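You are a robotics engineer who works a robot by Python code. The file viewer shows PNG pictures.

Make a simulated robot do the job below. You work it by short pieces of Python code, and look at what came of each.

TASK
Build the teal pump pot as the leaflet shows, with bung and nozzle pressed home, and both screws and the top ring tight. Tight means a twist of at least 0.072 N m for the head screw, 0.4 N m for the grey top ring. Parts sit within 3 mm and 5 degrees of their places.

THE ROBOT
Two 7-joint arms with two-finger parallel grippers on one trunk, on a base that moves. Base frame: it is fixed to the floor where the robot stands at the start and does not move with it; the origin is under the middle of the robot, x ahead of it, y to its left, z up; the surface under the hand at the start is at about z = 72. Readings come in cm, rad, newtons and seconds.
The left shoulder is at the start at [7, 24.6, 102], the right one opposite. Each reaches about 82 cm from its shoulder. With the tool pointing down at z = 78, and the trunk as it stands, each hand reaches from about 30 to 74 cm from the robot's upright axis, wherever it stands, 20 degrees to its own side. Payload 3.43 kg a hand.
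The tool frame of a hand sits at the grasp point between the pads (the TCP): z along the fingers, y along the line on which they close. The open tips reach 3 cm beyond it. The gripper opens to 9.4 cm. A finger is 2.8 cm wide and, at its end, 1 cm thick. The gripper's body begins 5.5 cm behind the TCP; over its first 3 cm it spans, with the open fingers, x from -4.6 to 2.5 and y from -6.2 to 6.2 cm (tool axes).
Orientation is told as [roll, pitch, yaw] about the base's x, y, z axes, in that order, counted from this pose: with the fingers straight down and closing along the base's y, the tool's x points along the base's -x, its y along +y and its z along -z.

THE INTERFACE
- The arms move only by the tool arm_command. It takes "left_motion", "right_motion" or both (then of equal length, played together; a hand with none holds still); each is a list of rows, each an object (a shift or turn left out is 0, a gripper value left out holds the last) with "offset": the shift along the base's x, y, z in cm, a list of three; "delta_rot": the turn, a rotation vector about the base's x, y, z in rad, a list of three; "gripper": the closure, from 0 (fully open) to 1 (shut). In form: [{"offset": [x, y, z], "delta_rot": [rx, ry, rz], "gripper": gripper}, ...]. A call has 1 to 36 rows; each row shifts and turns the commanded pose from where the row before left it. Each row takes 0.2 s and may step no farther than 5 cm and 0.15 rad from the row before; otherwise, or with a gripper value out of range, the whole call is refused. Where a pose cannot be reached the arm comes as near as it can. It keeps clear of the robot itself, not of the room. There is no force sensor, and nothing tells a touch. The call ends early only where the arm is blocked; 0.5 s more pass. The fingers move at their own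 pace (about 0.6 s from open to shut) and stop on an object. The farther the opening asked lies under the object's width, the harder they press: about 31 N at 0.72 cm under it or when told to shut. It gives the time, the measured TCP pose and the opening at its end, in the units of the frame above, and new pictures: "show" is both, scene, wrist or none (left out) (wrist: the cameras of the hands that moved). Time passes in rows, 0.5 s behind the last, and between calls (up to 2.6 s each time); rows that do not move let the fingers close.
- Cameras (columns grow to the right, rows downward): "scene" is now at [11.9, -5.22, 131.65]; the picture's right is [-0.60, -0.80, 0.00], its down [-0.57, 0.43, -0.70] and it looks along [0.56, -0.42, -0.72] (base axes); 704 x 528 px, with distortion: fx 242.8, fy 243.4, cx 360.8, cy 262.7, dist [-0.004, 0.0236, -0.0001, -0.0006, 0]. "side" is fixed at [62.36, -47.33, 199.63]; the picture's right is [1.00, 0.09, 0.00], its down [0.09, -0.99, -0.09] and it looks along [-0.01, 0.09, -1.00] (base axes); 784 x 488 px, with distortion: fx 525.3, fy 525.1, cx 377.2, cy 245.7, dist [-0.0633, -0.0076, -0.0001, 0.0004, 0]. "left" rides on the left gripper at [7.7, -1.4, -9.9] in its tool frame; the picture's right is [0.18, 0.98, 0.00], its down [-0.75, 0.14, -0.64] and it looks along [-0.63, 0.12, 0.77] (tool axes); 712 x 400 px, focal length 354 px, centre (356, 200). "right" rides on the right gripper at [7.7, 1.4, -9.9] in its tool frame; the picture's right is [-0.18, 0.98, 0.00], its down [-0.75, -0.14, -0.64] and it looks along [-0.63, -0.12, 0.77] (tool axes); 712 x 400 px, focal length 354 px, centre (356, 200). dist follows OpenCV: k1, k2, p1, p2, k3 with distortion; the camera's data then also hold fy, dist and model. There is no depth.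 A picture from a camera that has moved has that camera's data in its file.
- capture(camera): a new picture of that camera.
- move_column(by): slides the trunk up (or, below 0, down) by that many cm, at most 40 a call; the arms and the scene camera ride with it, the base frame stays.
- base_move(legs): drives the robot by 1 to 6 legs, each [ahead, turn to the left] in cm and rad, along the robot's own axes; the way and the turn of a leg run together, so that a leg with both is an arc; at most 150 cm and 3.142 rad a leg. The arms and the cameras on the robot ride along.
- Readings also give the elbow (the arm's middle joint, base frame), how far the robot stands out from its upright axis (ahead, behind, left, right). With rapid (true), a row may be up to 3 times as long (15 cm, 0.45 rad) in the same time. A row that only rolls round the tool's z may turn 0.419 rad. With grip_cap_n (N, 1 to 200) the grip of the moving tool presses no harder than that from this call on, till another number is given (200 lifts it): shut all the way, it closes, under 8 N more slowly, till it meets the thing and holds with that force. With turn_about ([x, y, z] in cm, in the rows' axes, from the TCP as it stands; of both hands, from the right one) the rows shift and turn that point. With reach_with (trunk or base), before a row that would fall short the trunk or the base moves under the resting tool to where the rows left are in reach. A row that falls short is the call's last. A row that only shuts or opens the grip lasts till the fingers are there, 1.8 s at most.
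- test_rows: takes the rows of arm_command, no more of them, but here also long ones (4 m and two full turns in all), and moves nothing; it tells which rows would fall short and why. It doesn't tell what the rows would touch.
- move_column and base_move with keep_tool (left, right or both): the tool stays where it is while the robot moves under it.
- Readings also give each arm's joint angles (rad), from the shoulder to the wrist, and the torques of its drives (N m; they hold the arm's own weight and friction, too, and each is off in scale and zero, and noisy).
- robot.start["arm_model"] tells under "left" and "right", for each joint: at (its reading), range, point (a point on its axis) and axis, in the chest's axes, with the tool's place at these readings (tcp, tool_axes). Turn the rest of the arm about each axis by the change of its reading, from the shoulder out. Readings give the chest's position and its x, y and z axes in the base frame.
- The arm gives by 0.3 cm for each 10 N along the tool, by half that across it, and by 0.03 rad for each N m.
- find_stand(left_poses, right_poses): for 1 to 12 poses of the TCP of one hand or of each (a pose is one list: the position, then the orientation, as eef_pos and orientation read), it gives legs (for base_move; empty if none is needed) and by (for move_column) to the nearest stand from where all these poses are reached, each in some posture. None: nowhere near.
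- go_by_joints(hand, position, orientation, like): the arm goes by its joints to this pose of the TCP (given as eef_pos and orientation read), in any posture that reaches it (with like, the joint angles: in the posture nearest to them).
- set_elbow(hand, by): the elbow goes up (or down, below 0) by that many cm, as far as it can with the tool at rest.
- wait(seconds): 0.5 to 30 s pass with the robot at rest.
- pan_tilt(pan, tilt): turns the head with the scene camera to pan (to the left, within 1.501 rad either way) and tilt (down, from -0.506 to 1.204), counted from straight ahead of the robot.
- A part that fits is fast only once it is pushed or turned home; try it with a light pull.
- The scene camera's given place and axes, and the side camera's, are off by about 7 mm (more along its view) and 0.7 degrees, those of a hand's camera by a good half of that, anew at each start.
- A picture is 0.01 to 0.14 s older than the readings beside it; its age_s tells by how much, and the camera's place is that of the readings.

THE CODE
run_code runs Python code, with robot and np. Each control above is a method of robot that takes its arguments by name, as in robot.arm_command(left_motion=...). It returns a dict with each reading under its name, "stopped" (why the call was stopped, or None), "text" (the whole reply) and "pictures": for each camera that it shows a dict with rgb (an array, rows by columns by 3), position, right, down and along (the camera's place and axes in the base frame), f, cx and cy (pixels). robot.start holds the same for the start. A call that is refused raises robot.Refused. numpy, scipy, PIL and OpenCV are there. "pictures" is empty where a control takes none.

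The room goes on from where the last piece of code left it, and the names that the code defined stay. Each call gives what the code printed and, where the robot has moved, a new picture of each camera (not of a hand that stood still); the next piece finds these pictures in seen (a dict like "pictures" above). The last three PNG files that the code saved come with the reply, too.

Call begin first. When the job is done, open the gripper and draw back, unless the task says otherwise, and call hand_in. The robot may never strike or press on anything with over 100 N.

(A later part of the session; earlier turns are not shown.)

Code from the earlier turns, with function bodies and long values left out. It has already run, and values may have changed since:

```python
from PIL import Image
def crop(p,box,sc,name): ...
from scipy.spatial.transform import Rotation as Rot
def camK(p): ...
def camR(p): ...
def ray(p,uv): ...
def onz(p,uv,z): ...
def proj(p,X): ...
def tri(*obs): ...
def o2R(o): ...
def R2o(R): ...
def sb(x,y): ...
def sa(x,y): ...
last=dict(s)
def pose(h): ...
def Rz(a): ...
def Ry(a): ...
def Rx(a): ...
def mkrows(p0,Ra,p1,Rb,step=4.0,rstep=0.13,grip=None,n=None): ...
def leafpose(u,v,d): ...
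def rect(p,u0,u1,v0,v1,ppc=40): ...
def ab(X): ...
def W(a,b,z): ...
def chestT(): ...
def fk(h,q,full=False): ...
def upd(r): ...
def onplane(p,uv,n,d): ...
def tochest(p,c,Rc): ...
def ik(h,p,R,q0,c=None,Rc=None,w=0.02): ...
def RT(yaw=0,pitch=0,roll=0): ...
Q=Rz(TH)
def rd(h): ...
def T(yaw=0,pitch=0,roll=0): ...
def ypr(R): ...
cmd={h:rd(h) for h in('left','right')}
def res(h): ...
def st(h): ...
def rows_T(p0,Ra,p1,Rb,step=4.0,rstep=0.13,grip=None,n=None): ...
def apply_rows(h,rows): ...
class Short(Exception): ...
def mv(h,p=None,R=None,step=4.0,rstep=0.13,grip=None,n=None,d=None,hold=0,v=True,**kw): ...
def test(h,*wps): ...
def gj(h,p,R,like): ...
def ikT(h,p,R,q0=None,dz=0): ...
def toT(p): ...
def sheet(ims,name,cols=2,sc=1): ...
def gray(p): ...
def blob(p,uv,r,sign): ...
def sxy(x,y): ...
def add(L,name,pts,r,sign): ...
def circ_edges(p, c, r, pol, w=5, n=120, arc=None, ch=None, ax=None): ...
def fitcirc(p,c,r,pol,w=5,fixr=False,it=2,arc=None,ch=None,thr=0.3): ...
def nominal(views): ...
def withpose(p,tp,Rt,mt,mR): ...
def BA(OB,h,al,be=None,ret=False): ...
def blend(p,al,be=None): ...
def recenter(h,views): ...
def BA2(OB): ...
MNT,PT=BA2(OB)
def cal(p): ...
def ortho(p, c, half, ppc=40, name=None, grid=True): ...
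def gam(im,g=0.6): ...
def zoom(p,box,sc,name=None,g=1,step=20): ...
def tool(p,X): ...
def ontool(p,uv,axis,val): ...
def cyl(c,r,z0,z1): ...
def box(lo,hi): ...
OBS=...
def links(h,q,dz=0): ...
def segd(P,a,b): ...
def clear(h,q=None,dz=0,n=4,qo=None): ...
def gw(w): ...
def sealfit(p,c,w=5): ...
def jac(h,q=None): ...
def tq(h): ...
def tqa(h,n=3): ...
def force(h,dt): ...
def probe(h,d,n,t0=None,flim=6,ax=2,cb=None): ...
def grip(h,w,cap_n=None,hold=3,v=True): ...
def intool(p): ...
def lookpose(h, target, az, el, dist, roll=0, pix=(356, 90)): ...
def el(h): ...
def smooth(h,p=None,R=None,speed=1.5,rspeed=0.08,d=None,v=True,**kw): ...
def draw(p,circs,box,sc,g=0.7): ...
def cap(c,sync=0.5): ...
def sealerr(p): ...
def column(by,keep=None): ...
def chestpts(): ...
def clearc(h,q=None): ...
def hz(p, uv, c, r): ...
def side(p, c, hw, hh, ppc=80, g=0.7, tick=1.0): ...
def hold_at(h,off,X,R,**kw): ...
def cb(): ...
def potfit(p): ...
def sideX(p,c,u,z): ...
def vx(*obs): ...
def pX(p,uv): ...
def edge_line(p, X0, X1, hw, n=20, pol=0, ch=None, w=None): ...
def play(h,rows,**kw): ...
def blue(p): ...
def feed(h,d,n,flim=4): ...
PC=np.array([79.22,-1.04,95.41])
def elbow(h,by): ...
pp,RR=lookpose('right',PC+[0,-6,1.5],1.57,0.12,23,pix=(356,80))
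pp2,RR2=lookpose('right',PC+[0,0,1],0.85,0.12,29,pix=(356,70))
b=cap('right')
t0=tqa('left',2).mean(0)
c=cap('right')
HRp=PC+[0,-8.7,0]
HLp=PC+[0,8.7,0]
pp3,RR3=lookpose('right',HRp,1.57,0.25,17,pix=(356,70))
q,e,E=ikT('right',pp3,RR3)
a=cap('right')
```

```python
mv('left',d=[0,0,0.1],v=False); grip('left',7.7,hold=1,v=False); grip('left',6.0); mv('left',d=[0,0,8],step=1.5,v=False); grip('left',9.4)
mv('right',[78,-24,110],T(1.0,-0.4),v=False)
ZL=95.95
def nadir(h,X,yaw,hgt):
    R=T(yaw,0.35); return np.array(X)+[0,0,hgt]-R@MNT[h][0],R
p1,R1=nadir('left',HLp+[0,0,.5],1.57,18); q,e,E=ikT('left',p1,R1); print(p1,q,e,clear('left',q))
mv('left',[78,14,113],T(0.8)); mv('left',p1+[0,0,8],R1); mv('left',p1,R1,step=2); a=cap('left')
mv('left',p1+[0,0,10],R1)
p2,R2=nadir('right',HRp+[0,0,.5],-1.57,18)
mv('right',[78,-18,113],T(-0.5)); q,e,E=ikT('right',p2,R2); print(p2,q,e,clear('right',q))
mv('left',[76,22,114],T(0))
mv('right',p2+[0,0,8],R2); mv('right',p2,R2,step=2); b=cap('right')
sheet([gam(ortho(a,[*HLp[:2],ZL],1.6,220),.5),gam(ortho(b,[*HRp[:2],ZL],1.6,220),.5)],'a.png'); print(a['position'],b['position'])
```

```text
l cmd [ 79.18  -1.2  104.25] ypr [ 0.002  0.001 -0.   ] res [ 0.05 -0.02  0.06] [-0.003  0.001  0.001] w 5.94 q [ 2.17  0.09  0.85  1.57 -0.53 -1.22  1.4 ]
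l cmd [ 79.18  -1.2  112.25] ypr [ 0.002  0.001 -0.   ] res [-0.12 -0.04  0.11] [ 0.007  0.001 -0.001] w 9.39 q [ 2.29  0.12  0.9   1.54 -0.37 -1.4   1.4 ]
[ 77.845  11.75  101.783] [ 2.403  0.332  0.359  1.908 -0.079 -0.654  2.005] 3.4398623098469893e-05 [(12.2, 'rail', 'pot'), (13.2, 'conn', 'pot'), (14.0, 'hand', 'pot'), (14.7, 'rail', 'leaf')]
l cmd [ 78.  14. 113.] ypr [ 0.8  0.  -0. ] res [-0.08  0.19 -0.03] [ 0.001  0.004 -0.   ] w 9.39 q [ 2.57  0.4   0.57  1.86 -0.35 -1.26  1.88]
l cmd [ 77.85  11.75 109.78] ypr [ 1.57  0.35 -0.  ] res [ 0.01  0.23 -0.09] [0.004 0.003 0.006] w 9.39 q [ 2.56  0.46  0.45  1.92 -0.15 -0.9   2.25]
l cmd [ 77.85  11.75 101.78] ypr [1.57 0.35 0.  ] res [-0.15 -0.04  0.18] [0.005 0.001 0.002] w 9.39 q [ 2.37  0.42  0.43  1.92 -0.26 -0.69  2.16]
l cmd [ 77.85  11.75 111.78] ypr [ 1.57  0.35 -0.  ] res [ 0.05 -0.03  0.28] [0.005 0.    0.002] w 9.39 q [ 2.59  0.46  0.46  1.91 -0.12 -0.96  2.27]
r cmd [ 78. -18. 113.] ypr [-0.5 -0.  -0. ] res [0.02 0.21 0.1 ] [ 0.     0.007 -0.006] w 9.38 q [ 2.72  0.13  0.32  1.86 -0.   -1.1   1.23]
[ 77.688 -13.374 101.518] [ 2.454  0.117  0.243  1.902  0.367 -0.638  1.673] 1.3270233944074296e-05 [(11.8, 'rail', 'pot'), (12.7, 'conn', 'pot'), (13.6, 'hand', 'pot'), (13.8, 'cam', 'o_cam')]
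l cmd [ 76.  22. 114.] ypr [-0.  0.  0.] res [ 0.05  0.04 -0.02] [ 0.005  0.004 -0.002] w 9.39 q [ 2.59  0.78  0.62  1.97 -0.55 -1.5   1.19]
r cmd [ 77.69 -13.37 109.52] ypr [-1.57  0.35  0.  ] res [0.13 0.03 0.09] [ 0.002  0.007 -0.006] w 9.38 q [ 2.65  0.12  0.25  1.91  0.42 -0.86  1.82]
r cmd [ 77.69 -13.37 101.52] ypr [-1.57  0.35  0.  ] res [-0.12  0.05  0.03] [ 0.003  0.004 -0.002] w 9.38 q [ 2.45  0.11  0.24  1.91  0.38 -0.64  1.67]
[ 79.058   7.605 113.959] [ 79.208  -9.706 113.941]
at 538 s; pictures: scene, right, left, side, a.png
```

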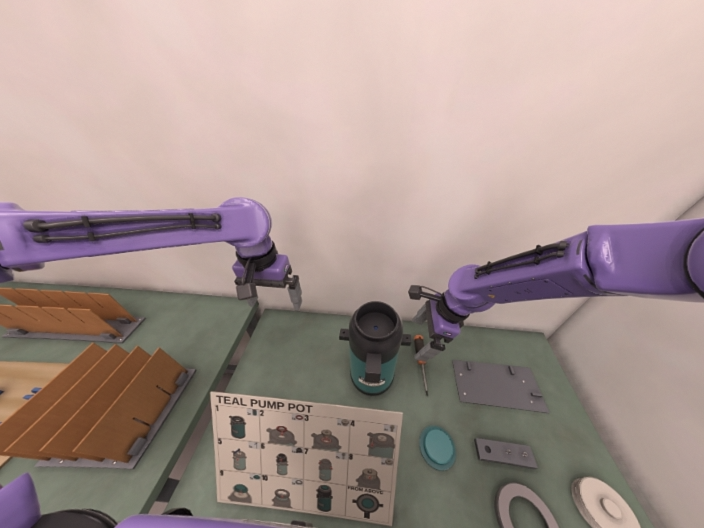

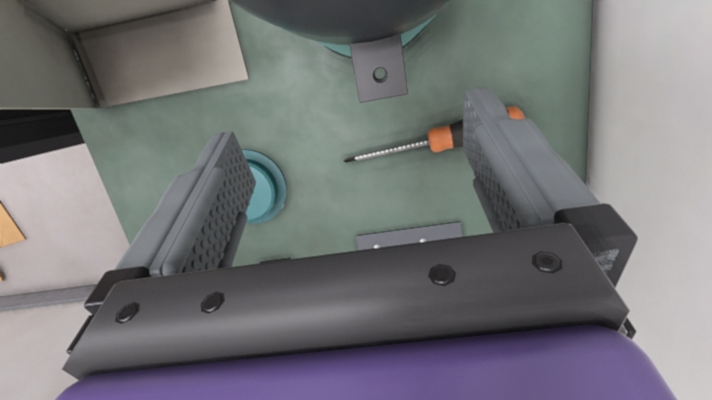

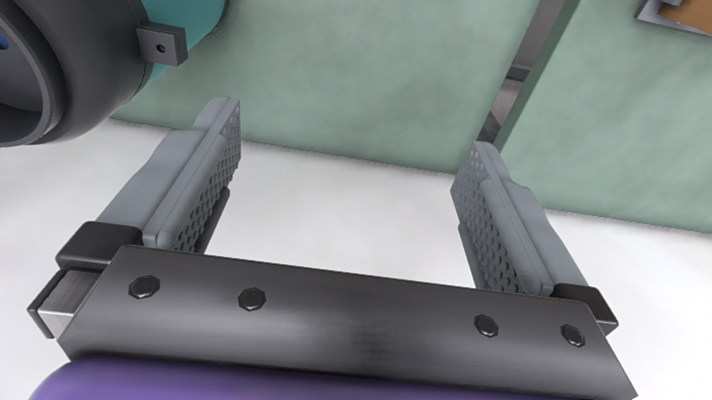

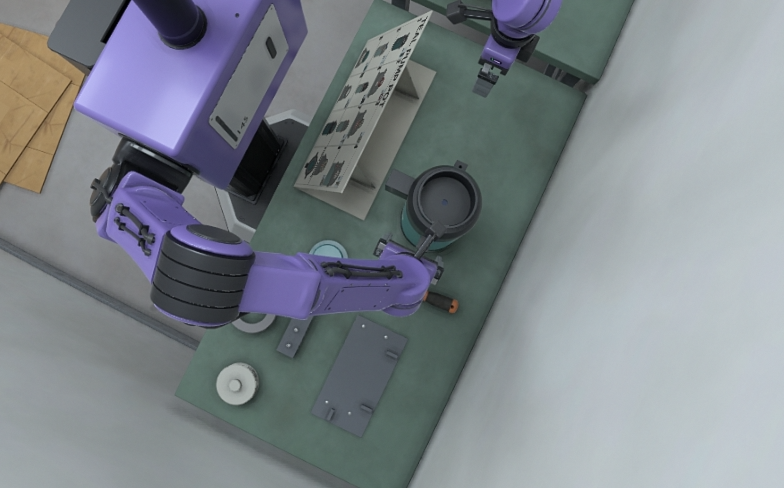

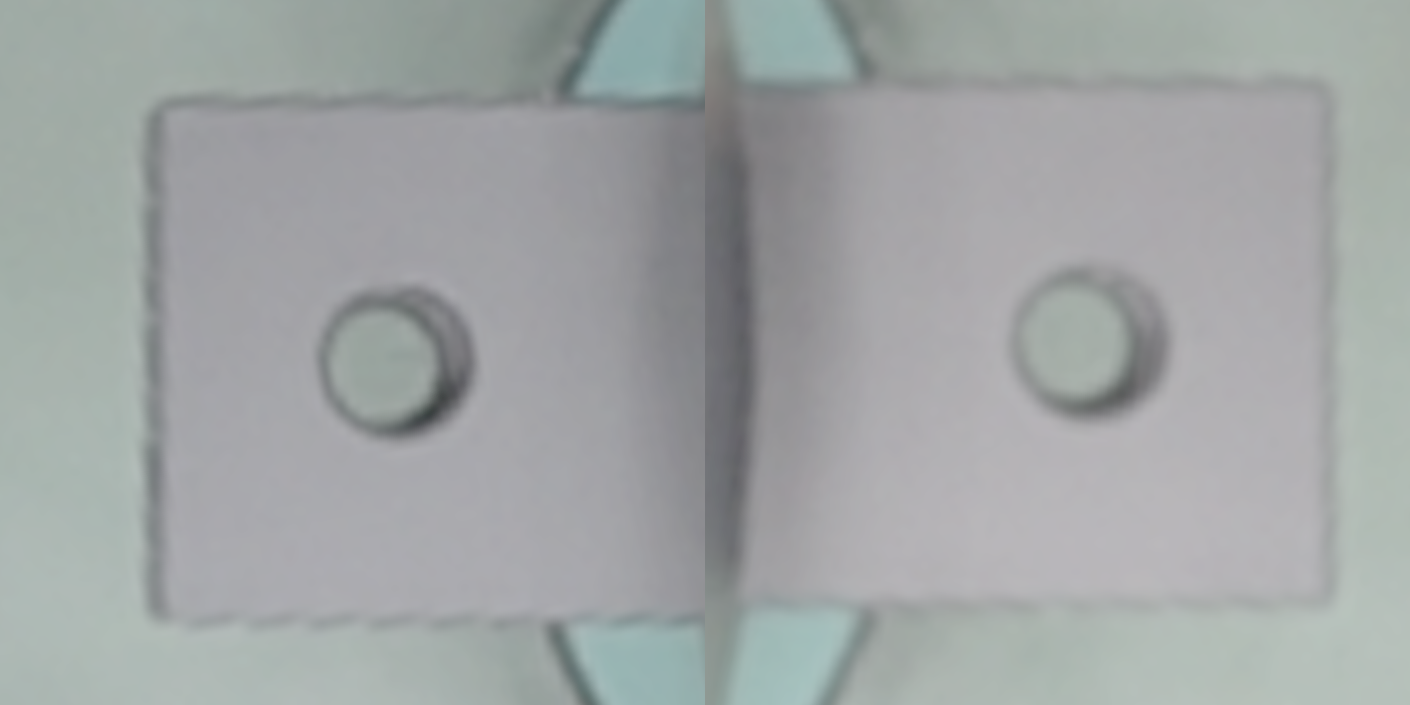

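```python
def orthoX(c,half,ppc,col,row): return np.array([c[0]+half-row/ppc,c[1]+half-col/ppc,c[2]])
HLh=orthoX([*HLp[:2],ZL],1.6,220,398,361); HLt=orthoX([*HLp[:2],ZL],1.6,220,382,362)
HRh=orthoX([*HRp[:2],ZL],1.6,220,1090-704,342); HRt=orthoX([*HRp[:2],ZL],1.6,220,1075-704,340); print(HLh,HLt,HRh,HRt)
mv('right',p2+[-3,-10,6],T(-0.3)); elbow('right',-8); mv('right',[68,-34,92],T(1.0))
S1=np.array([61.625,-38.544,74.85]); S2=np.array([61.64,-42.596,74.85])
grip('right',3.0)
mv('right',S1+[0,0,7],T(0.0),step=2); a=cap('right')
mv('right',S1+[0,-0.3,5],T(1.57),step=2); b=cap('right')
sheet([ortho(a,S1+[0,0,.1],1.5,230),ortho(b,S1+[0,0,.1],1.5,230),side(a,S1,1.5,1.5,230,tick=.5),side(b,S1,1.5,1.5,230,tick=.5)],'a.png')
```

```text
[79.179  7.451 95.95 ] [79.175  7.524 95.95 ] [79.265 -9.895 95.95 ] [79.275 -9.826 95.95 ]
r cmd [ 74.69 -23.37 107.52] ypr [-0.3  0.   0. ] res [-0.25 -0.03 -0.07] [ 0.004  0.005 -0.001] w 9.38 q [ 2.72  0.23  0.19  2.05 -0.19 -0.87  0.93]
r cmd [ 74.69 -23.37 107.52] ypr [-0.3  0.   0. ] res [-0.11 -0.15 -0.2 ] [ 0.003  0.002 -0.005] w 9.38 q [ 2.51  0.72  0.55  2.05 -0.7  -1.26  1.49]
[ 52.6 -44.  141.6]
r cmd [ 68. -34.  92.] ypr [ 1.  0. -0.] res [-0.05 -0.12 -0.05] [0.001 0.007 0.002] w 9.38 q [ 2.25  1.25  0.39  2.17 -1.37 -1.21  0.16]
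r cmd [ 68. -34.  92.] ypr [ 1.  0. -0.] res [-0.07 -0.19  0.03] [0.    0.004 0.002] w 3.08 q [ 2.26  1.25  0.38  2.17 -1.37 -1.21  0.16]
r cmd [ 61.63 -38.54  81.85] ypr [-0. -0.  0.] res [ 0.08 -0.12  0.04] [-0.001  0.005  0.003] w 3.08 q [ 2.07  1.38  0.23  2.11 -1.75 -0.96  1.09]
r cmd [ 61.62 -38.84  79.85] ypr [1.57 0.   0.  ] res [-0.04 -0.12 -0.06] [-0.    -0.001 -0.   ] w 3.08 q [ 2.01  1.21  0.17  2.06 -1.8  -0.75 -0.43]
at 553 s; pictures: scene, right, side, a.png
```

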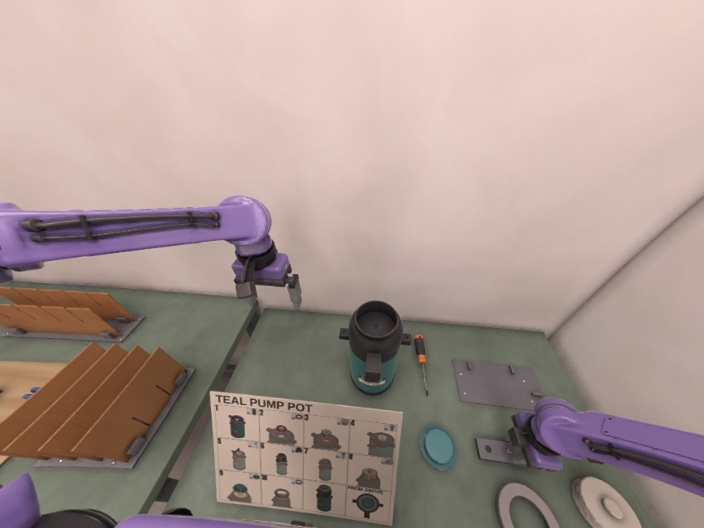

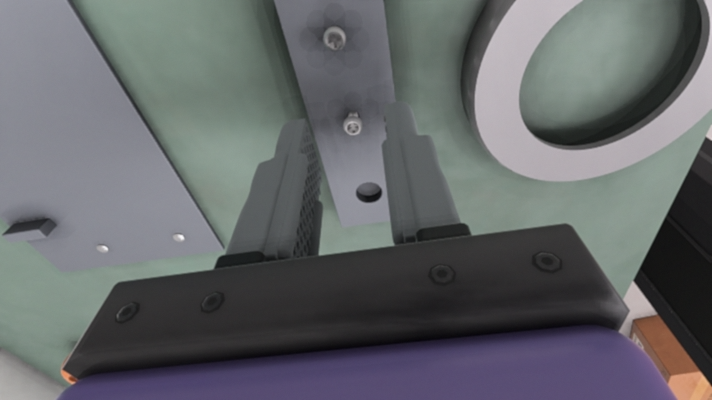

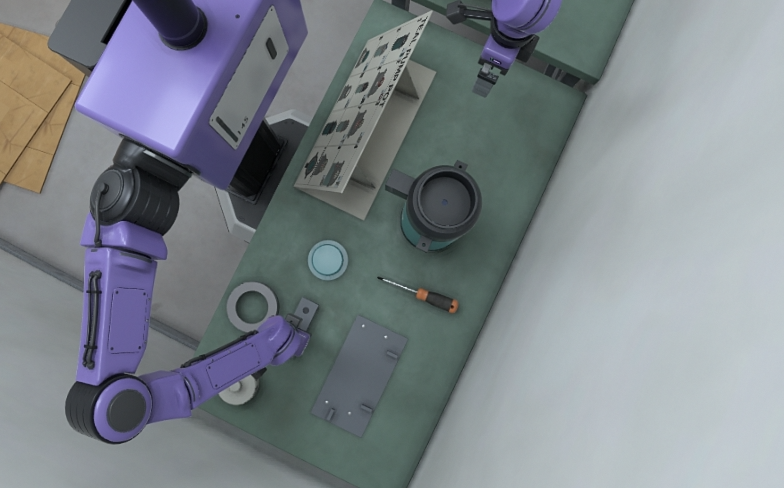

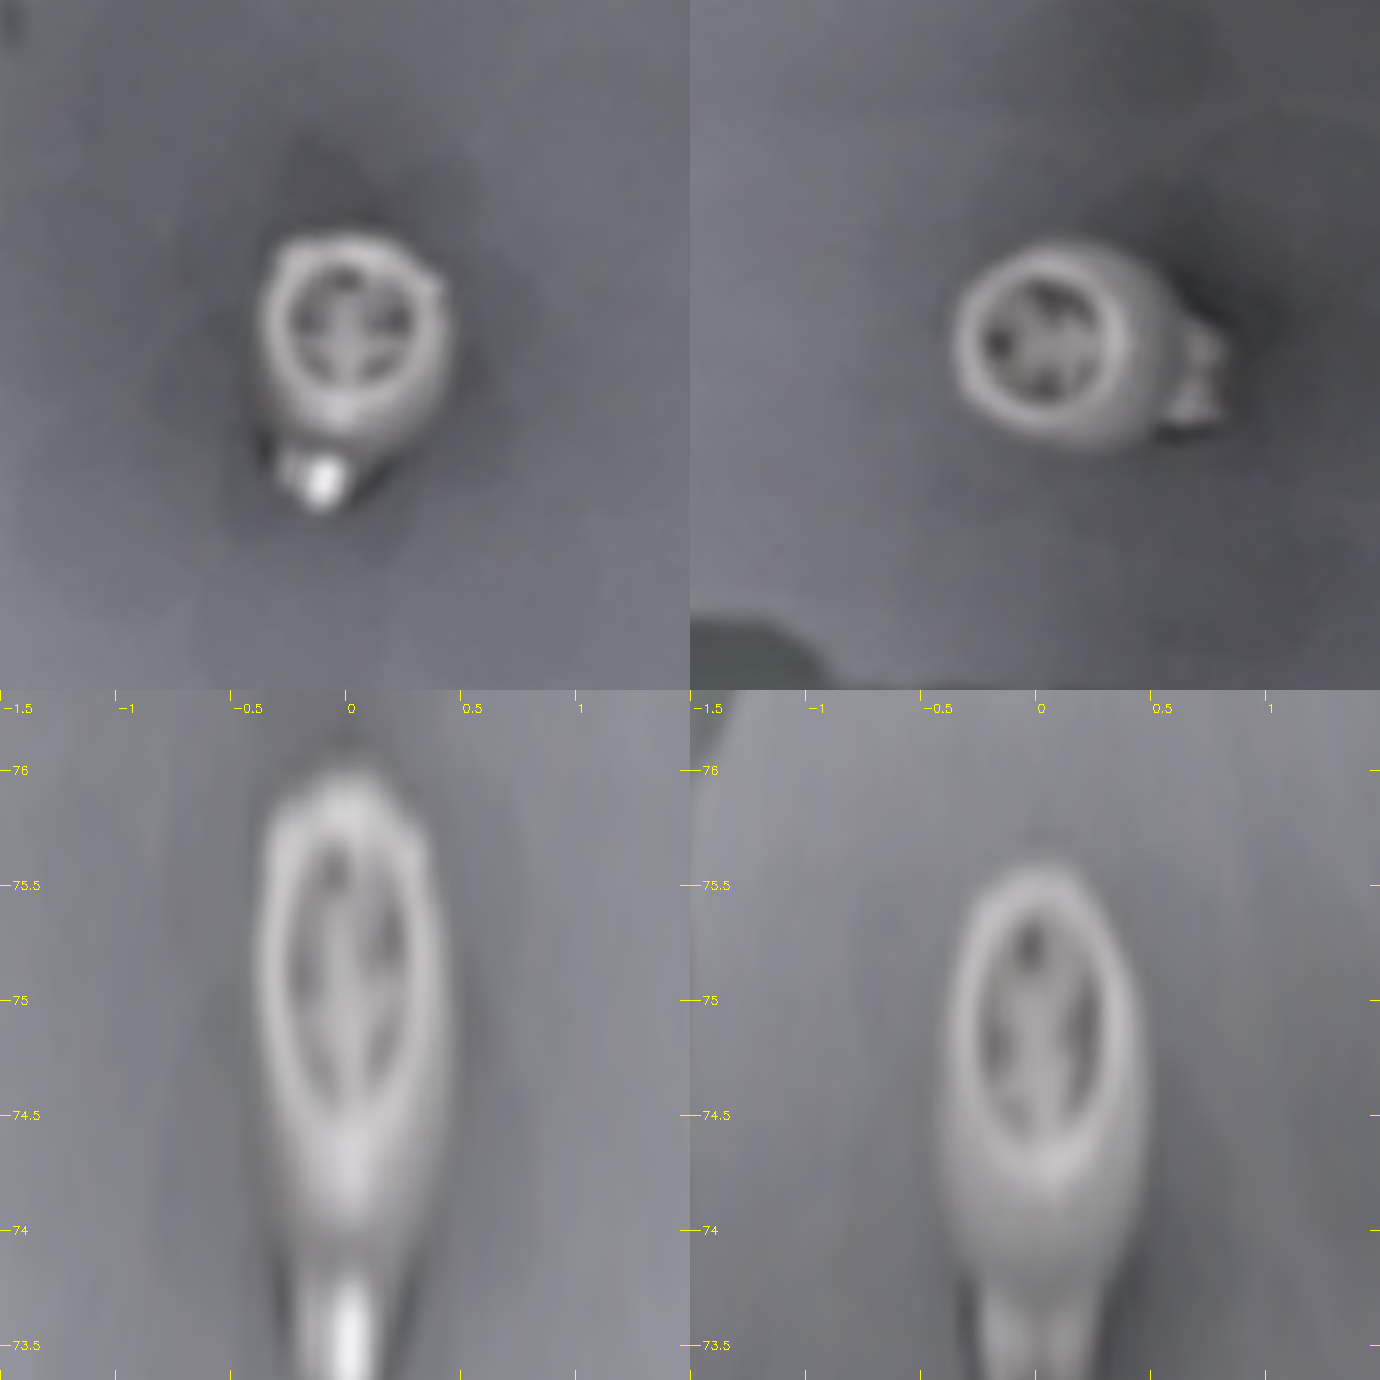

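```python
mv('right',[61.66,-38.87,77.9],T(1.57),step=0.8); p=cap('right'); print(p['tp'])
mv('right',[61.66,-38.87,77.1],T(1.57),step=0.4); p=cap('right'); print(p['tp'])
grip('right',1.6,10); a=cap('right',0)
grip('right',0,10,hold=4); b=cap('right',0)
smooth('right',d=[0,0,2.2],speed=0.4); c=cap('right')
sheet([zoom(p,(310,110,400,190),6) for p in(a,b,c)],'a.png',3)
```

```text
r cmd [ 61.66 -38.87  77.9 ] ypr [ 1.57  0.   -0.  ] res [ 0.03 -0.04  0.05] [-0.    -0.001 -0.002] w 3.08 q [ 1.9   1.15  0.23  2.01 -1.85 -0.69 -0.39]
[ 61.681 -38.893  77.925]
r cmd [ 61.66 -38.87  77.1 ] ypr [ 1.57  0.   -0.  ] res [-0.09 -0.09  0.04] [ 0.     0.    -0.005] w 3.08 q [ 1.84  1.13  0.26  1.98 -1.87 -0.66 -0.37]
[ 61.63  -38.944  77.1  ]
r cmd [ 61.64 -38.91  77.1 ] ypr [ 1.568 -0.    -0.   ] res [-0.02 -0.06  0.08] [-0.     0.    -0.003] w 1.56 q [ 1.84  1.13  0.26  1.98 -1.87 -0.66 -0.37]
r cmd [ 61.64 -38.91  77.1 ] ypr [ 1.568 -0.    -0.   ] res [ 0.05  0.01 -0.15] [-0.     0.    -0.003] w 0.81 q [ 1.84  1.13  0.26  1.98 -1.86 -0.65 -0.38]
r cmd [ 61.64 -38.91  79.3 ] ypr [ 1.568 -0.    -0.   ] res [-0.02 -0.11 -0.12] [-0.     0.    -0.003] w 0.81 q [ 1.99  1.18  0.18  2.04 -1.82 -0.72 -0.41]
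at 560 s; pictures: scene, right, side, a.png
```

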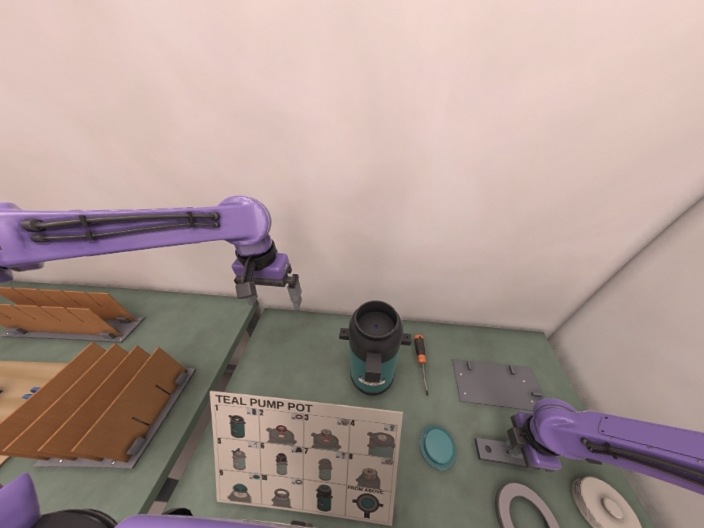

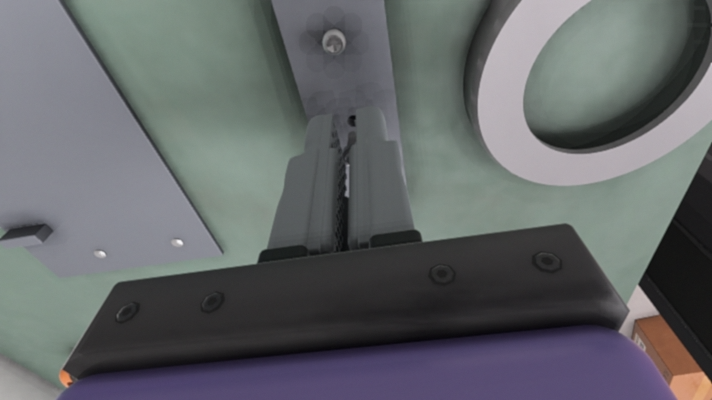

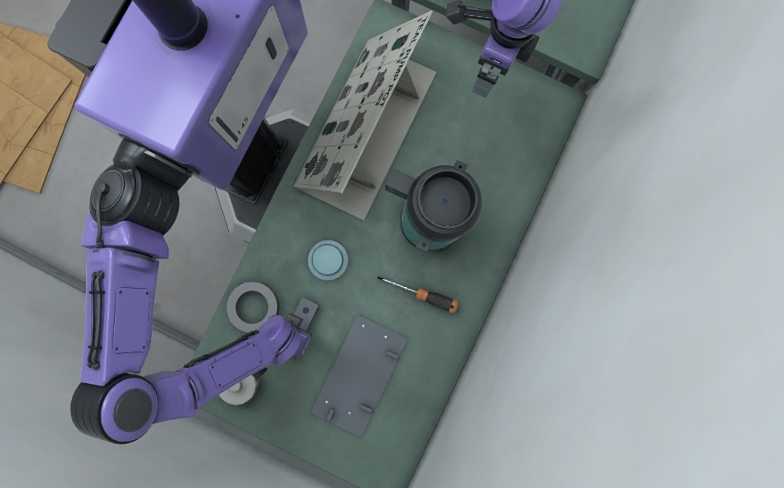

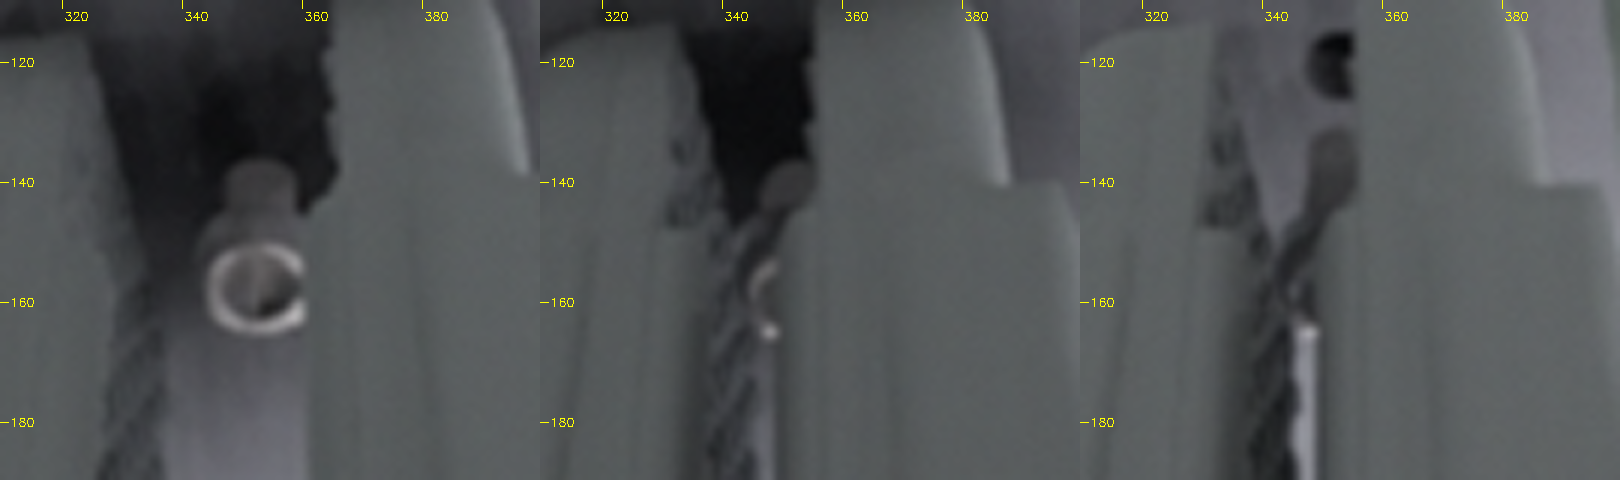

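```python
so=np.array([-0.32,0,3.9]); Rs=T(1.57)
smooth('right',[68,-34,96],speed=2.5); smooth('right',[78,-18,106],speed=2.5); smooth('right',HRh+[0,-1.0,4.5]-Rs@so,Rs,speed=2)
OBS['pot']=np.vstack([cyl(PC,7,72,102),cyl(PC,5.6,102,103.9),box([78,-10.9,93.5],[80.4,8.8,96]),box([67.4,-2.9,93.5],[73,0.8,99.8])]); OBS.pop('head')
print(clear('right'),el('right'))
for az,dist in((-0.45,21),(-0.45,19),(-0.3,20)):
    pp,RR=lookpose('left',HRh+[0,0,0.5],az,0.36,dist,pix=(356,60)); q,e,E=ikT('left',pp,RR); print(pp,q,e,E,clear('left',q),clearc('left',q))
```

```text
r cmd [ 68. -34.  96.] ypr [ 1.567 -0.    -0.   ] res [-0.08  0.22  0.08] [-0.     0.    -0.002] w 0.81 q [ 2.57  1.13  0.14  2.23 -1.23 -1.14 -0.44]
r cmd [ 78. -18. 106.] ypr [ 1.567 -0.    -0.   ] res [ 0.04  0.1  -0.09] [-0.     0.    -0.002] w 0.81 q [ 2.33  0.55  0.69  1.89 -0.68 -1.23 -0.33]
r cmd [ 79.27 -11.21 104.35] ypr [ 1.57  0.   -0.  ] res [ 0.02  0.06 -0.08] [0.001 0.002 0.003] w 0.81 q [ 2.22  0.35  0.77  1.76 -0.65 -1.19 -0.27]
[(6.5, 'conn', 'pot'), (6.9, 'rail', 'pot'), (8.4, 'hand', 'pot'), (14.0, 'wrist', 'pot')] [ 61.  -34.3 139.7]
[ 73.462  -6.268 103.804] [ 1.842  0.353  1.082  2.225 -2.257 -1.281  2.18 ] 8.438915622482817e-05 [ 64.991  30.724 130.717] [(3.3, 'cam', 'leaf'), (3.3, 'rail', 'pot'), (3.6, 'fing', 'o_fing'), (4.3, 'conn', 'o_rail')] []
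[ 75.147  -7.082 103.1  ] [ 1.818  0.328  1.08   2.151 -2.275 -1.236  2.144] 8.506434419316267e-05 [ 65.299  30.031 130.114] [(1.8, 'rail', 'pot'), (1.9, 'fing', 'o_fing'), (2.7, 'cam', 'leaf'), (2.8, 'conn', 'o_rail')] []
[ 73.879  -7.453 103.452] [ 1.899  0.193  1.058  2.149 -2.116 -1.406  2.397] 7.798865858828292e-05 [ 65.397  26.198 132.484] [(2.6, 'fing', 'o_fing'), (3.0, 'conn', 'o_rail'), (3.0, 'cam', 'leaf'), (3.4, 'rail', 'pot')] []
at 567 s; pictures: scene, right, side
```

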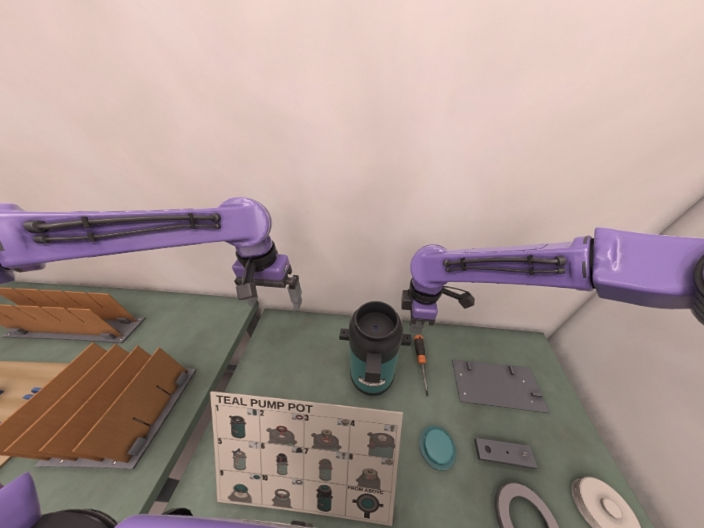

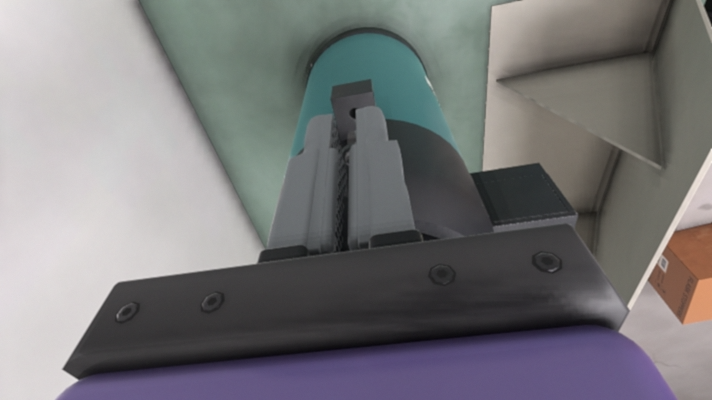

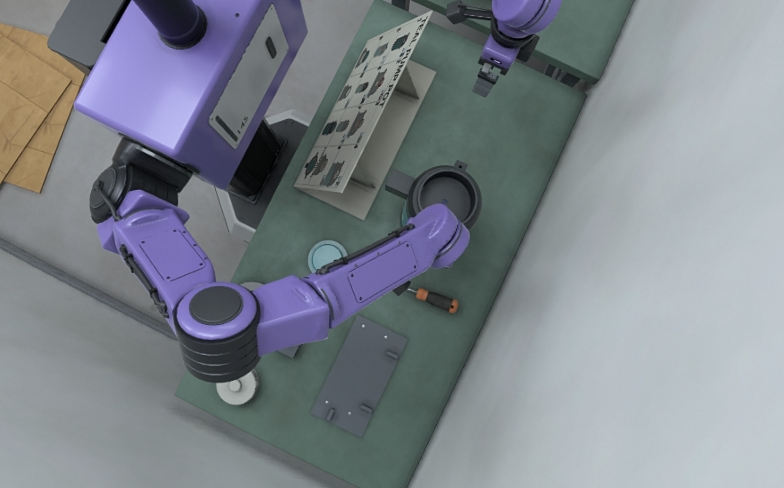

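```python
def links(h,q,dz=0,w=None):
    c,Rc=chestT(); p,R,pts,ax=fk(h,q,True); M=Q.T@Rc; c=Q.T@c+[0,0,dz]
    pts=pts@M.T+c; p=M@p+c; R=M@R; sy=-1 if h=='left' else 1
    if w is None: w=last[h+'_grip_width']
    y=w/2+0.6
    return {'upper':(pts[1],pts[3],6.0),'fore':(pts[3],pts[5],4.8),'wrist':(pts[5],pts[5],6.0),'hand':(pts[5],p-R[:,2]*11,4.0),
      'rail':(p+R@[0,-4,-8],p+R@[0,4,-8],2.8),'conn':(p+R@[-3,0,-8],p+R@[-3,0,-10],2.2),'cam':(p+R@[9,1.6*sy,-11.3],p+R@[9,1.6*sy,-11.3],2.6),
      'f1':(p+R@[0,y,-5],p+R@[0,y,2.0],1.5),'f2':(p+R@[0,-y,-5],p+R@[0,-y,2.0],1.5)}
def clear(h,q=None,dz=0,n=4,qo=None,w=None):
    if q is None:q=last[h+'_joint angles']
    o='left' if h=='right' else 'right'; Lo=links(o,last[o+'_joint angles'] if qo is None else qo,dz); out=[]; CP=chestpts()+[0,0,dz]
    for k,(a,b,r) in links(h,q,dz,w).items():
        for nm,P in OBS.items(): out.append((segd(P,a,b)-r,k,nm))
        out+=[(101.5-max(a[0],b[0])-r,k,'wall'),(min(a[1],b[1])+70-r,k,'rwall'),(min(a[2],b[2])-72-r,k,'table')]
        if k!='upper': out.append((segd(CP,a,b)-r,k,'chest'))
        for k2,(a2,b2,r2) in Lo.items(): out.append((segd(np.linspace(a2,b2,15),a,b)-r-r2,k,'o_'+k2))
    out.sort(); return [(round(float(d),1),k,nm) for d,k,nm in out[:n]]
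qo=ikT('right',HRh-Rs@so,Rs)[0]
cand=[]
for az in(-0.2,-0.35,-0.5):
  for e_ in(0.25,0.35,0.45):
    for dist in(21,23,25):
      for px in((356,60),(250,50),(460,60)):
        pp,RR=lookpose('left',HRh+[0,0,0.4],az,e_,dist,pix=px); q,e,E=ikT('left',pp,RR,[1.85,.35,1.08,2.2,-2.2,-1.28,2.2])
        if e<0.05: c=clear('left',q,qo=qo,w=0,n=2); cand.append((c[0][0],az,e_,dist,px,c,np.round(q,2)))
cand.sort(key=lambda x:-x[0])
for c in cand[:12]: print(c)
```

```text
(3.3, -0.35, 0.25, 25, (460, 60), [(3.3, 'f1', 'o_rail'), (3.7, 'f2', 'o_rail')], array([ 1.76,  0.36,  1.06,  2.38, -2.57, -1.38,  2.34]))
(3.2, -0.2, 0.25, 25, (460, 60), [(3.2, 'f1', 'o_rail'), (3.6, 'wrist', 'chest')], array([ 1.72,  0.2 ,  1.12,  2.31, -2.36, -1.64,  2.51]))
(3.1, -0.5, 0.25, 25, (460, 60), [(3.1, 'cam', 'leaf'), (3.3, 'f1', 'pot')], array([ 1.8 ,  0.52,  1.  ,  2.42, -2.76, -1.08,  2.16]))
(2.5, -0.2, 0.25, 25, (356, 60), [(2.5, 'f1', 'pot'), (3.2, 'wrist', 'chest')], array([ 1.82,  0.1 ,  1.1 ,  2.27, -2.01, -1.87,  2.76]))
(2.4, -0.5, 0.35, 25, (460, 60), [(2.4, 'f1', 'o_rail'), (2.7, 'f2', 'o_rail')], array([ 1.86,  0.52,  1.05,  2.39, -2.54, -0.98,  2.03]))
(2.3, -0.2, 0.35, 25, (356, 60), [(2.3, 'f1', 'pot'), (2.4, 'f2', 'o_rail')], array([ 1.91,  0.13,  1.13,  2.26, -1.92, -1.69,  2.64]))
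(2.2, -0.35, 0.25, 23, (460, 60), [(2.2, 'f1', 'o_rail'), (2.6, 'f2', 'o_rail')], array([ 1.75,  0.35,  1.05,  2.32, -2.59, -1.31,  2.31]))
(2.2, -0.35, 0.35, 25, (460, 60), [(2.2, 'f1', 'o_rail'), (2.6, 'f2', 'o_rail')], array([ 1.83,  0.38,  1.11,  2.36, -2.41, -1.25,  2.24]))
(2.1, -0.2, 0.25, 23, (460, 60), [(2.1, 'f1', 'o_rail'), (2.6, 'f2', 'o_rail')], array([ 1.72,  0.21,  1.11,  2.26, -2.4 , -1.56,  2.47]))
(2.1, -0.2, 0.35, 25, (460, 60), [(2.1, 'f1', 'o_rail'), (2.6, 'f2', 'o_rail')], array([ 1.81,  0.23,  1.16,  2.29, -2.24, -1.49,  2.43]))
(1.8, -0.5, 0.25, 23, (460, 60), [(1.8, 'cam', 'leaf'), (2.3, 'f1', 'o_rail')], array([ 1.78,  0.49,  1.01,  2.35, -2.77, -1.03,  2.14]))
(1.6, -0.35, 0.45, 25, (356, 60), [(1.6, 'f2', 'o_rail'), (1.7, 'f1', 'pot')], array([ 1.94,  0.3 ,  1.15,  2.29, -1.97, -1.41,  2.28]))
at 567 s; pictures: none, as the robot has not moved
```

```python
from scipy.spatial.transform import Slerp
def pathcheck(h,p,R,n=6):
    p0,Ra=cmd[h]; q=np.array(last[h+'_joint angles']); sl=Slerp([0,1],Rot.from_matrix([Ra,R])); worst=None
    for t in np.linspace(0,1,n+1)[1:]:
        q,e,E=ikT(h,p0+(np.array(p)-p0)*t,sl(t).as_matrix(),q); c=clear(h,q,n=1)[0]
        if worst is None or c[0]<worst[0][0]: worst=(c,round(t,2),round(e,2))
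    return worst
def safe(h,p,R,margin=1.5,**kw):
    w=pathcheck(h,p,R)
    if w[0][0]<margin: raise Exception('tight: %s'%(w,))
    mv(h,p,R,**kw); print('   path',w,'now',clear(h,n=2),el(h))
grip('left',0,200)
ppL,RRL=lookpose('left',HRh+[0,0,0.4],-0.35,0.25,25,pix=(460,60)); print(ppL,ypr(RRL))
safe('left',[72,16,112],T(-0.7,-0.6))
safe('left',ppL+[0,9,4],RRL)
safe('left',ppL+[-1,2,2],RRL)
safe('left',ppL,RRL,step=1.5)
a=cap('left'); b=cap('right')
Image.fromarray(side(a,HRh+[0,-0.5,2.5],3,3.5,150,g=.6,tick=.5)).save('a.png')
```

```text
l cmd [ 76.  22. 114.] ypr [-0.  0.  0.] res [ 0.03 -0.05  0.  ] [ 0.001  0.002 -0.001] w 0.0 q [ 2.58  0.79  0.63  1.97 -0.56 -1.5   1.2 ]
[ 67.447  -8.061 104.584] [-0.518 -1.06  -0.157]
l cmd [ 72.  16. 112.] ypr [-0.7 -0.6  0. ] res [0.06 0.01 0.16] [ 0.004 -0.007  0.004] w 0.0 q [ 2.58  1.27  0.67  2.47 -1.34 -1.02  0.74]
   path ((11.7, 'f2', 'pot'), np.float64(1.0), np.float64(0.0)) now [(11.8, 'f2', 'pot'), (12.2, 'f1', 'pot')] [ 45.   50.5 131.8]
>> left hand out of reach, approached as far as the arm can: row 1 (row 1: joint 4 at its end (1 is at the shoulder); short by 1.0 cm and 0.035 rad)
l cmd [ 67.45   0.94 108.58] ypr [-0.518 -1.06  -0.157] res [ 4.16 12.87  3.04] [ 0.304  0.272 -0.049] w 0.0 q [ 2.55  1.23  0.67  2.51 -1.49 -0.92  0.87]
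Traceback (most recent call last):
  File "code79", line 16, in <module>
    safe('left',ppL+[0,9,4],RRL)
    ~~~~^^^^^^^^^^^^^^^^^^^^^^^^
  File "code79", line 12, in safe
    mv(h,p,R,**kw); print('   path',w,'now',clear(h,n=2),el(h))
    ~~^^^^^^^^^^^^
  File "code11", line 34, in mv
    r=play(h,rows_T(p0,Ra,p,R,step,rstep,grip,n)+[{'offset':[0,0,0]}]*hold,**kw)
  File "code55", line 9, in play
    st(h); cmd[h]=rd(h); raise Short(h)
                         ^^^^^^^^^^^^^^
Short: left
at 572 s; pictures: scene, left, side
```

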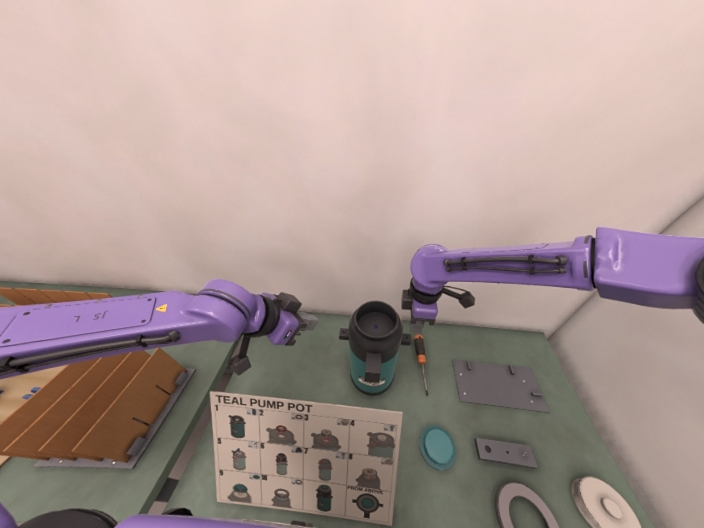

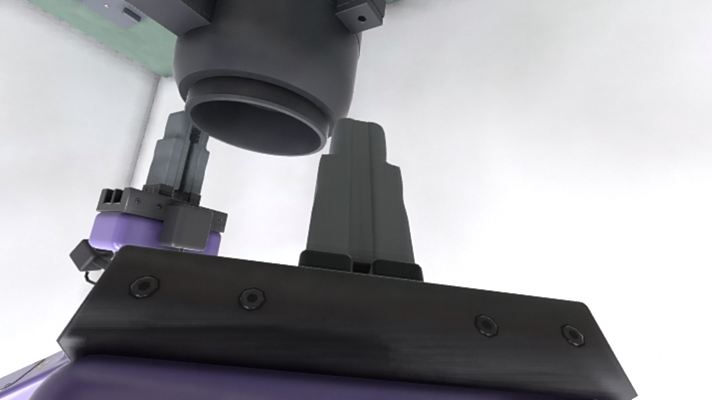

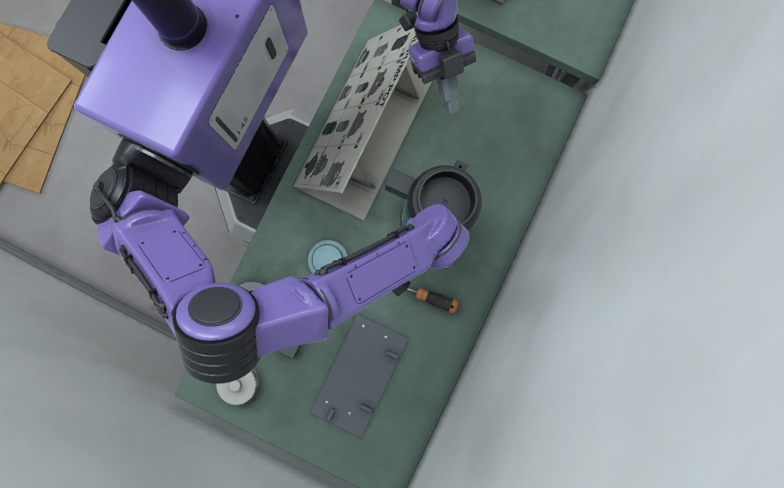

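```python
def pathcheck(h,p,R,n=6):
    p0,Ra=cmd[h]; q=np.array(last[h+'_joint angles']); sl=Slerp([0,1],Rot.from_matrix([Ra,R])); worst=None; em=0
    for t in np.linspace(0,1,n+1)[1:]:
        q,e,E=ikT(h,p0+(np.array(p)-p0)*t,sl(t).as_matrix(),q); c=clear(h,q,n=1)[0]; em=max(em,e)
        if worst is None or c[0]<worst[0][0]: worst=(c,round(float(t),2))
    return worst+(round(float(em),2),)
def safe(h,p,R,margin=1.5,**kw):
    w=pathcheck(h,p,R); tx=test(h,(p,R))
    if w[0][0]<margin or 'every row' not in tx: raise Exception('tight: %s %s'%(w,tx))
    mv(h,p,R,**kw); print('   path',w,'now',clear(h,n=2),el(h))
cap('left')
safe('left',[71,6,112],T(-0.8,-0.6))
safe('left',[67.5,-5,108],T(-0.6,-0.8,-0.1))
safe('left',ppL,RRL,step=1.5,rstep=.06)
a=cap('left'); b=cap('right')
Image.fromarray(side(a,HRh+[0,-0.5,2.5],3,3.5,150,g=.6,tick=.5)).save('a.png')
```

```text
l cmd [ 71.   6. 112.] ypr [-0.8 -0.6  0. ] res [-0.17  0.07  0.04] [ 0.003  0.001 -0.   ] w 0.0 q [ 2.45  0.83  0.86  2.42 -1.42 -0.8   0.99]
   path ((6.1, 'f1', 'pot'), 1.0, 0.2) now [(6.1, 'f1', 'pot'), (6.1, 'f2', 'pot')] [ 52.5  42.9 139.3]
l cmd [ 67.5  -5.  108. ] ypr [-0.6 -0.8 -0.1] res [-0.12  0.13 -0.1 ] [-0.002 -0.002 -0.002] w 0.0 q [ 2.14  0.44  1.05  2.44 -2.12 -1.    2.06]
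   path ((3.8, 'f1', 'pot'), 0.67, 0.0) now [(4.9, 'f1', 'pot'), (5.7, 'f2', 'pot')] [ 61.2  33.1 137.8]
l cmd [ 67.45  -8.06 104.58] ypr [-0.518 -1.06  -0.157] res [-0.19  0.07  0.02] [-0.    -0.001 -0.003] w 0.0 q [ 1.85  0.32  1.01  2.39 -2.57 -1.35  2.42]
   path ((4.2, 'f1', 'pot'), 0.67, 0.0) now [(4.4, 'cam', 'leaf'), (4.4, 'f1', 'pot')] [ 65.1  29.8 130.5]
at 576 s; pictures: scene, left, side, a.png
```

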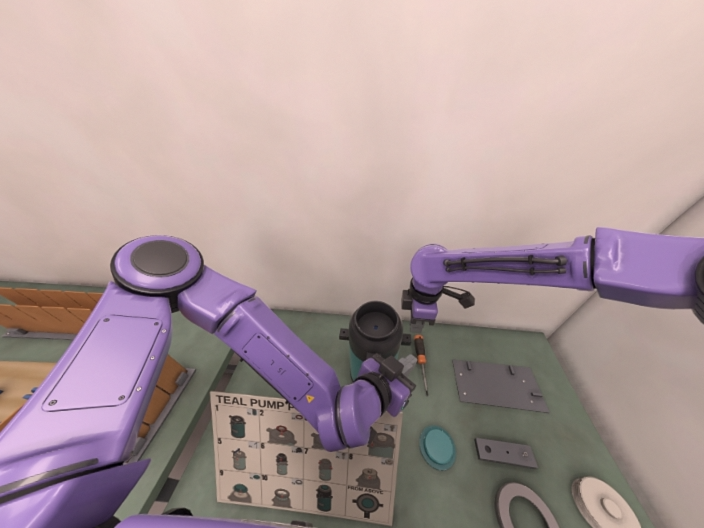

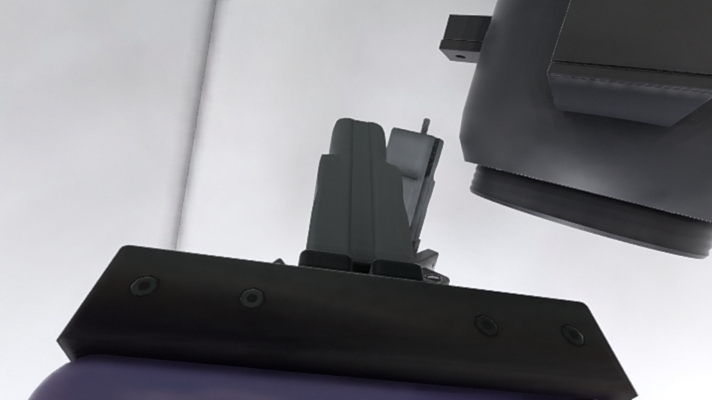

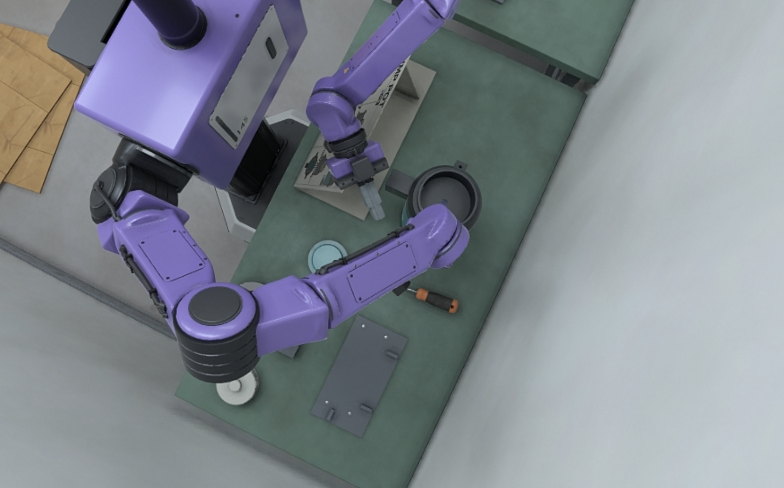

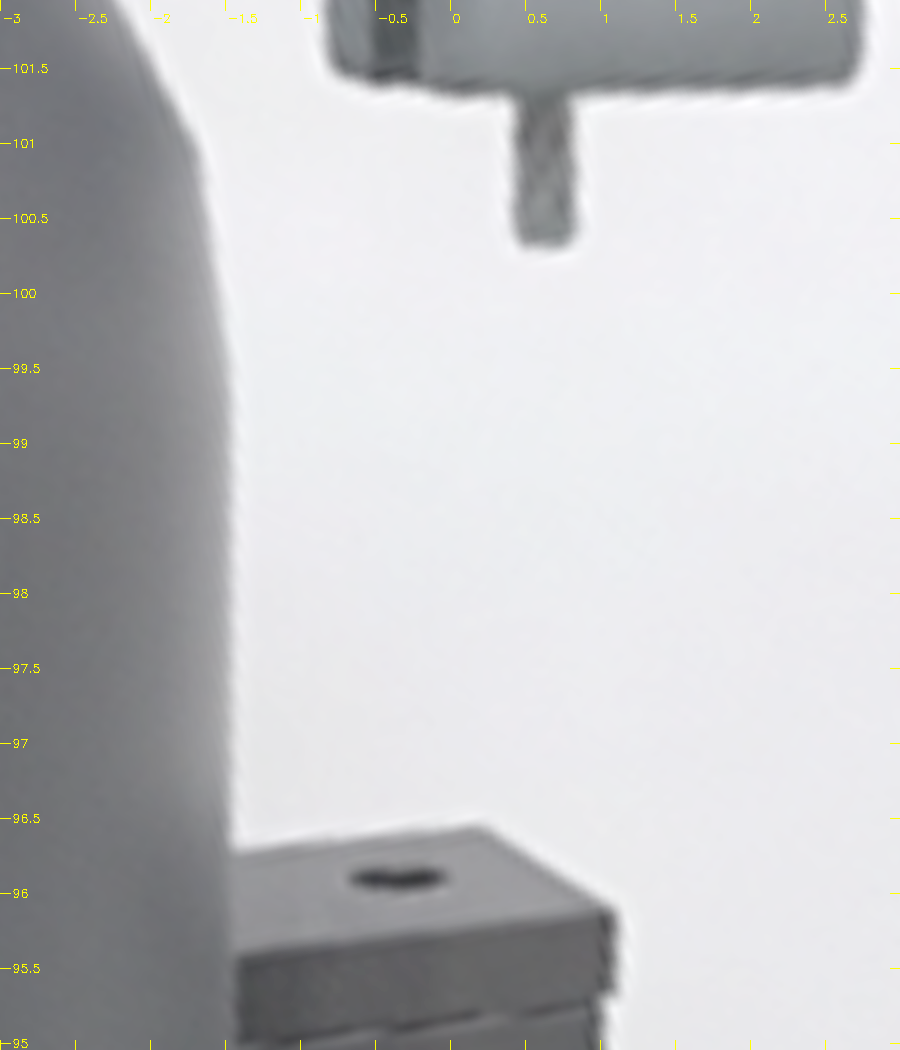

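```python
so=np.array([-0.32,0,4.08]); HRm=(HRh+HRt)/2
smooth('right',HRm+[0,0,2.5]-Rs@so,Rs,speed=0.8); b0=cap('right')
smooth('right',HRm+[0,0,0.55]-Rs@so,Rs,speed=0.6); print(clear('right'))
a=cap('left'); b=cap('right')
sheet([side(a,HRh+[0,0,.5],1.3,1.3,250,g=.6,tick=.25),zoom(b0,(325,105,375,170),10,g=.5,step=5),zoom(b,(325,105,375,170),10,g=.5,step=5)],'a.png',3)
print(proj(b,HRh),proj(b,b['tp']+b['tR']@so),proj(b0,HRh))
```

```text
r cmd [ 79.27 -10.18 102.53] ypr [ 1.57  0.   -0.  ] res [0.06 0.2  0.03] [0.001 0.002 0.003] w 0.81 q [ 2.18  0.31  0.77  1.74 -0.67 -1.16 -0.26]
r cmd [ 79.27 -10.18 100.58] ypr [ 1.57  0.   -0.  ] res [-0.03  0.29 -0.01] [0.001 0.002 0.003] w 0.81 q [ 2.14  0.29  0.75  1.73 -0.71 -1.11 -0.26]
[(0.5, 'f2', 'pot'), (0.6, 'f1', 'pot'), (2.6, 'conn', 'pot'), (3.0, 'rail', 'pot')]
[351.371 124.89 ] [351.897 133.891] [351.885 106.998]
at 578 s; pictures: scene, right, side, a.png
```

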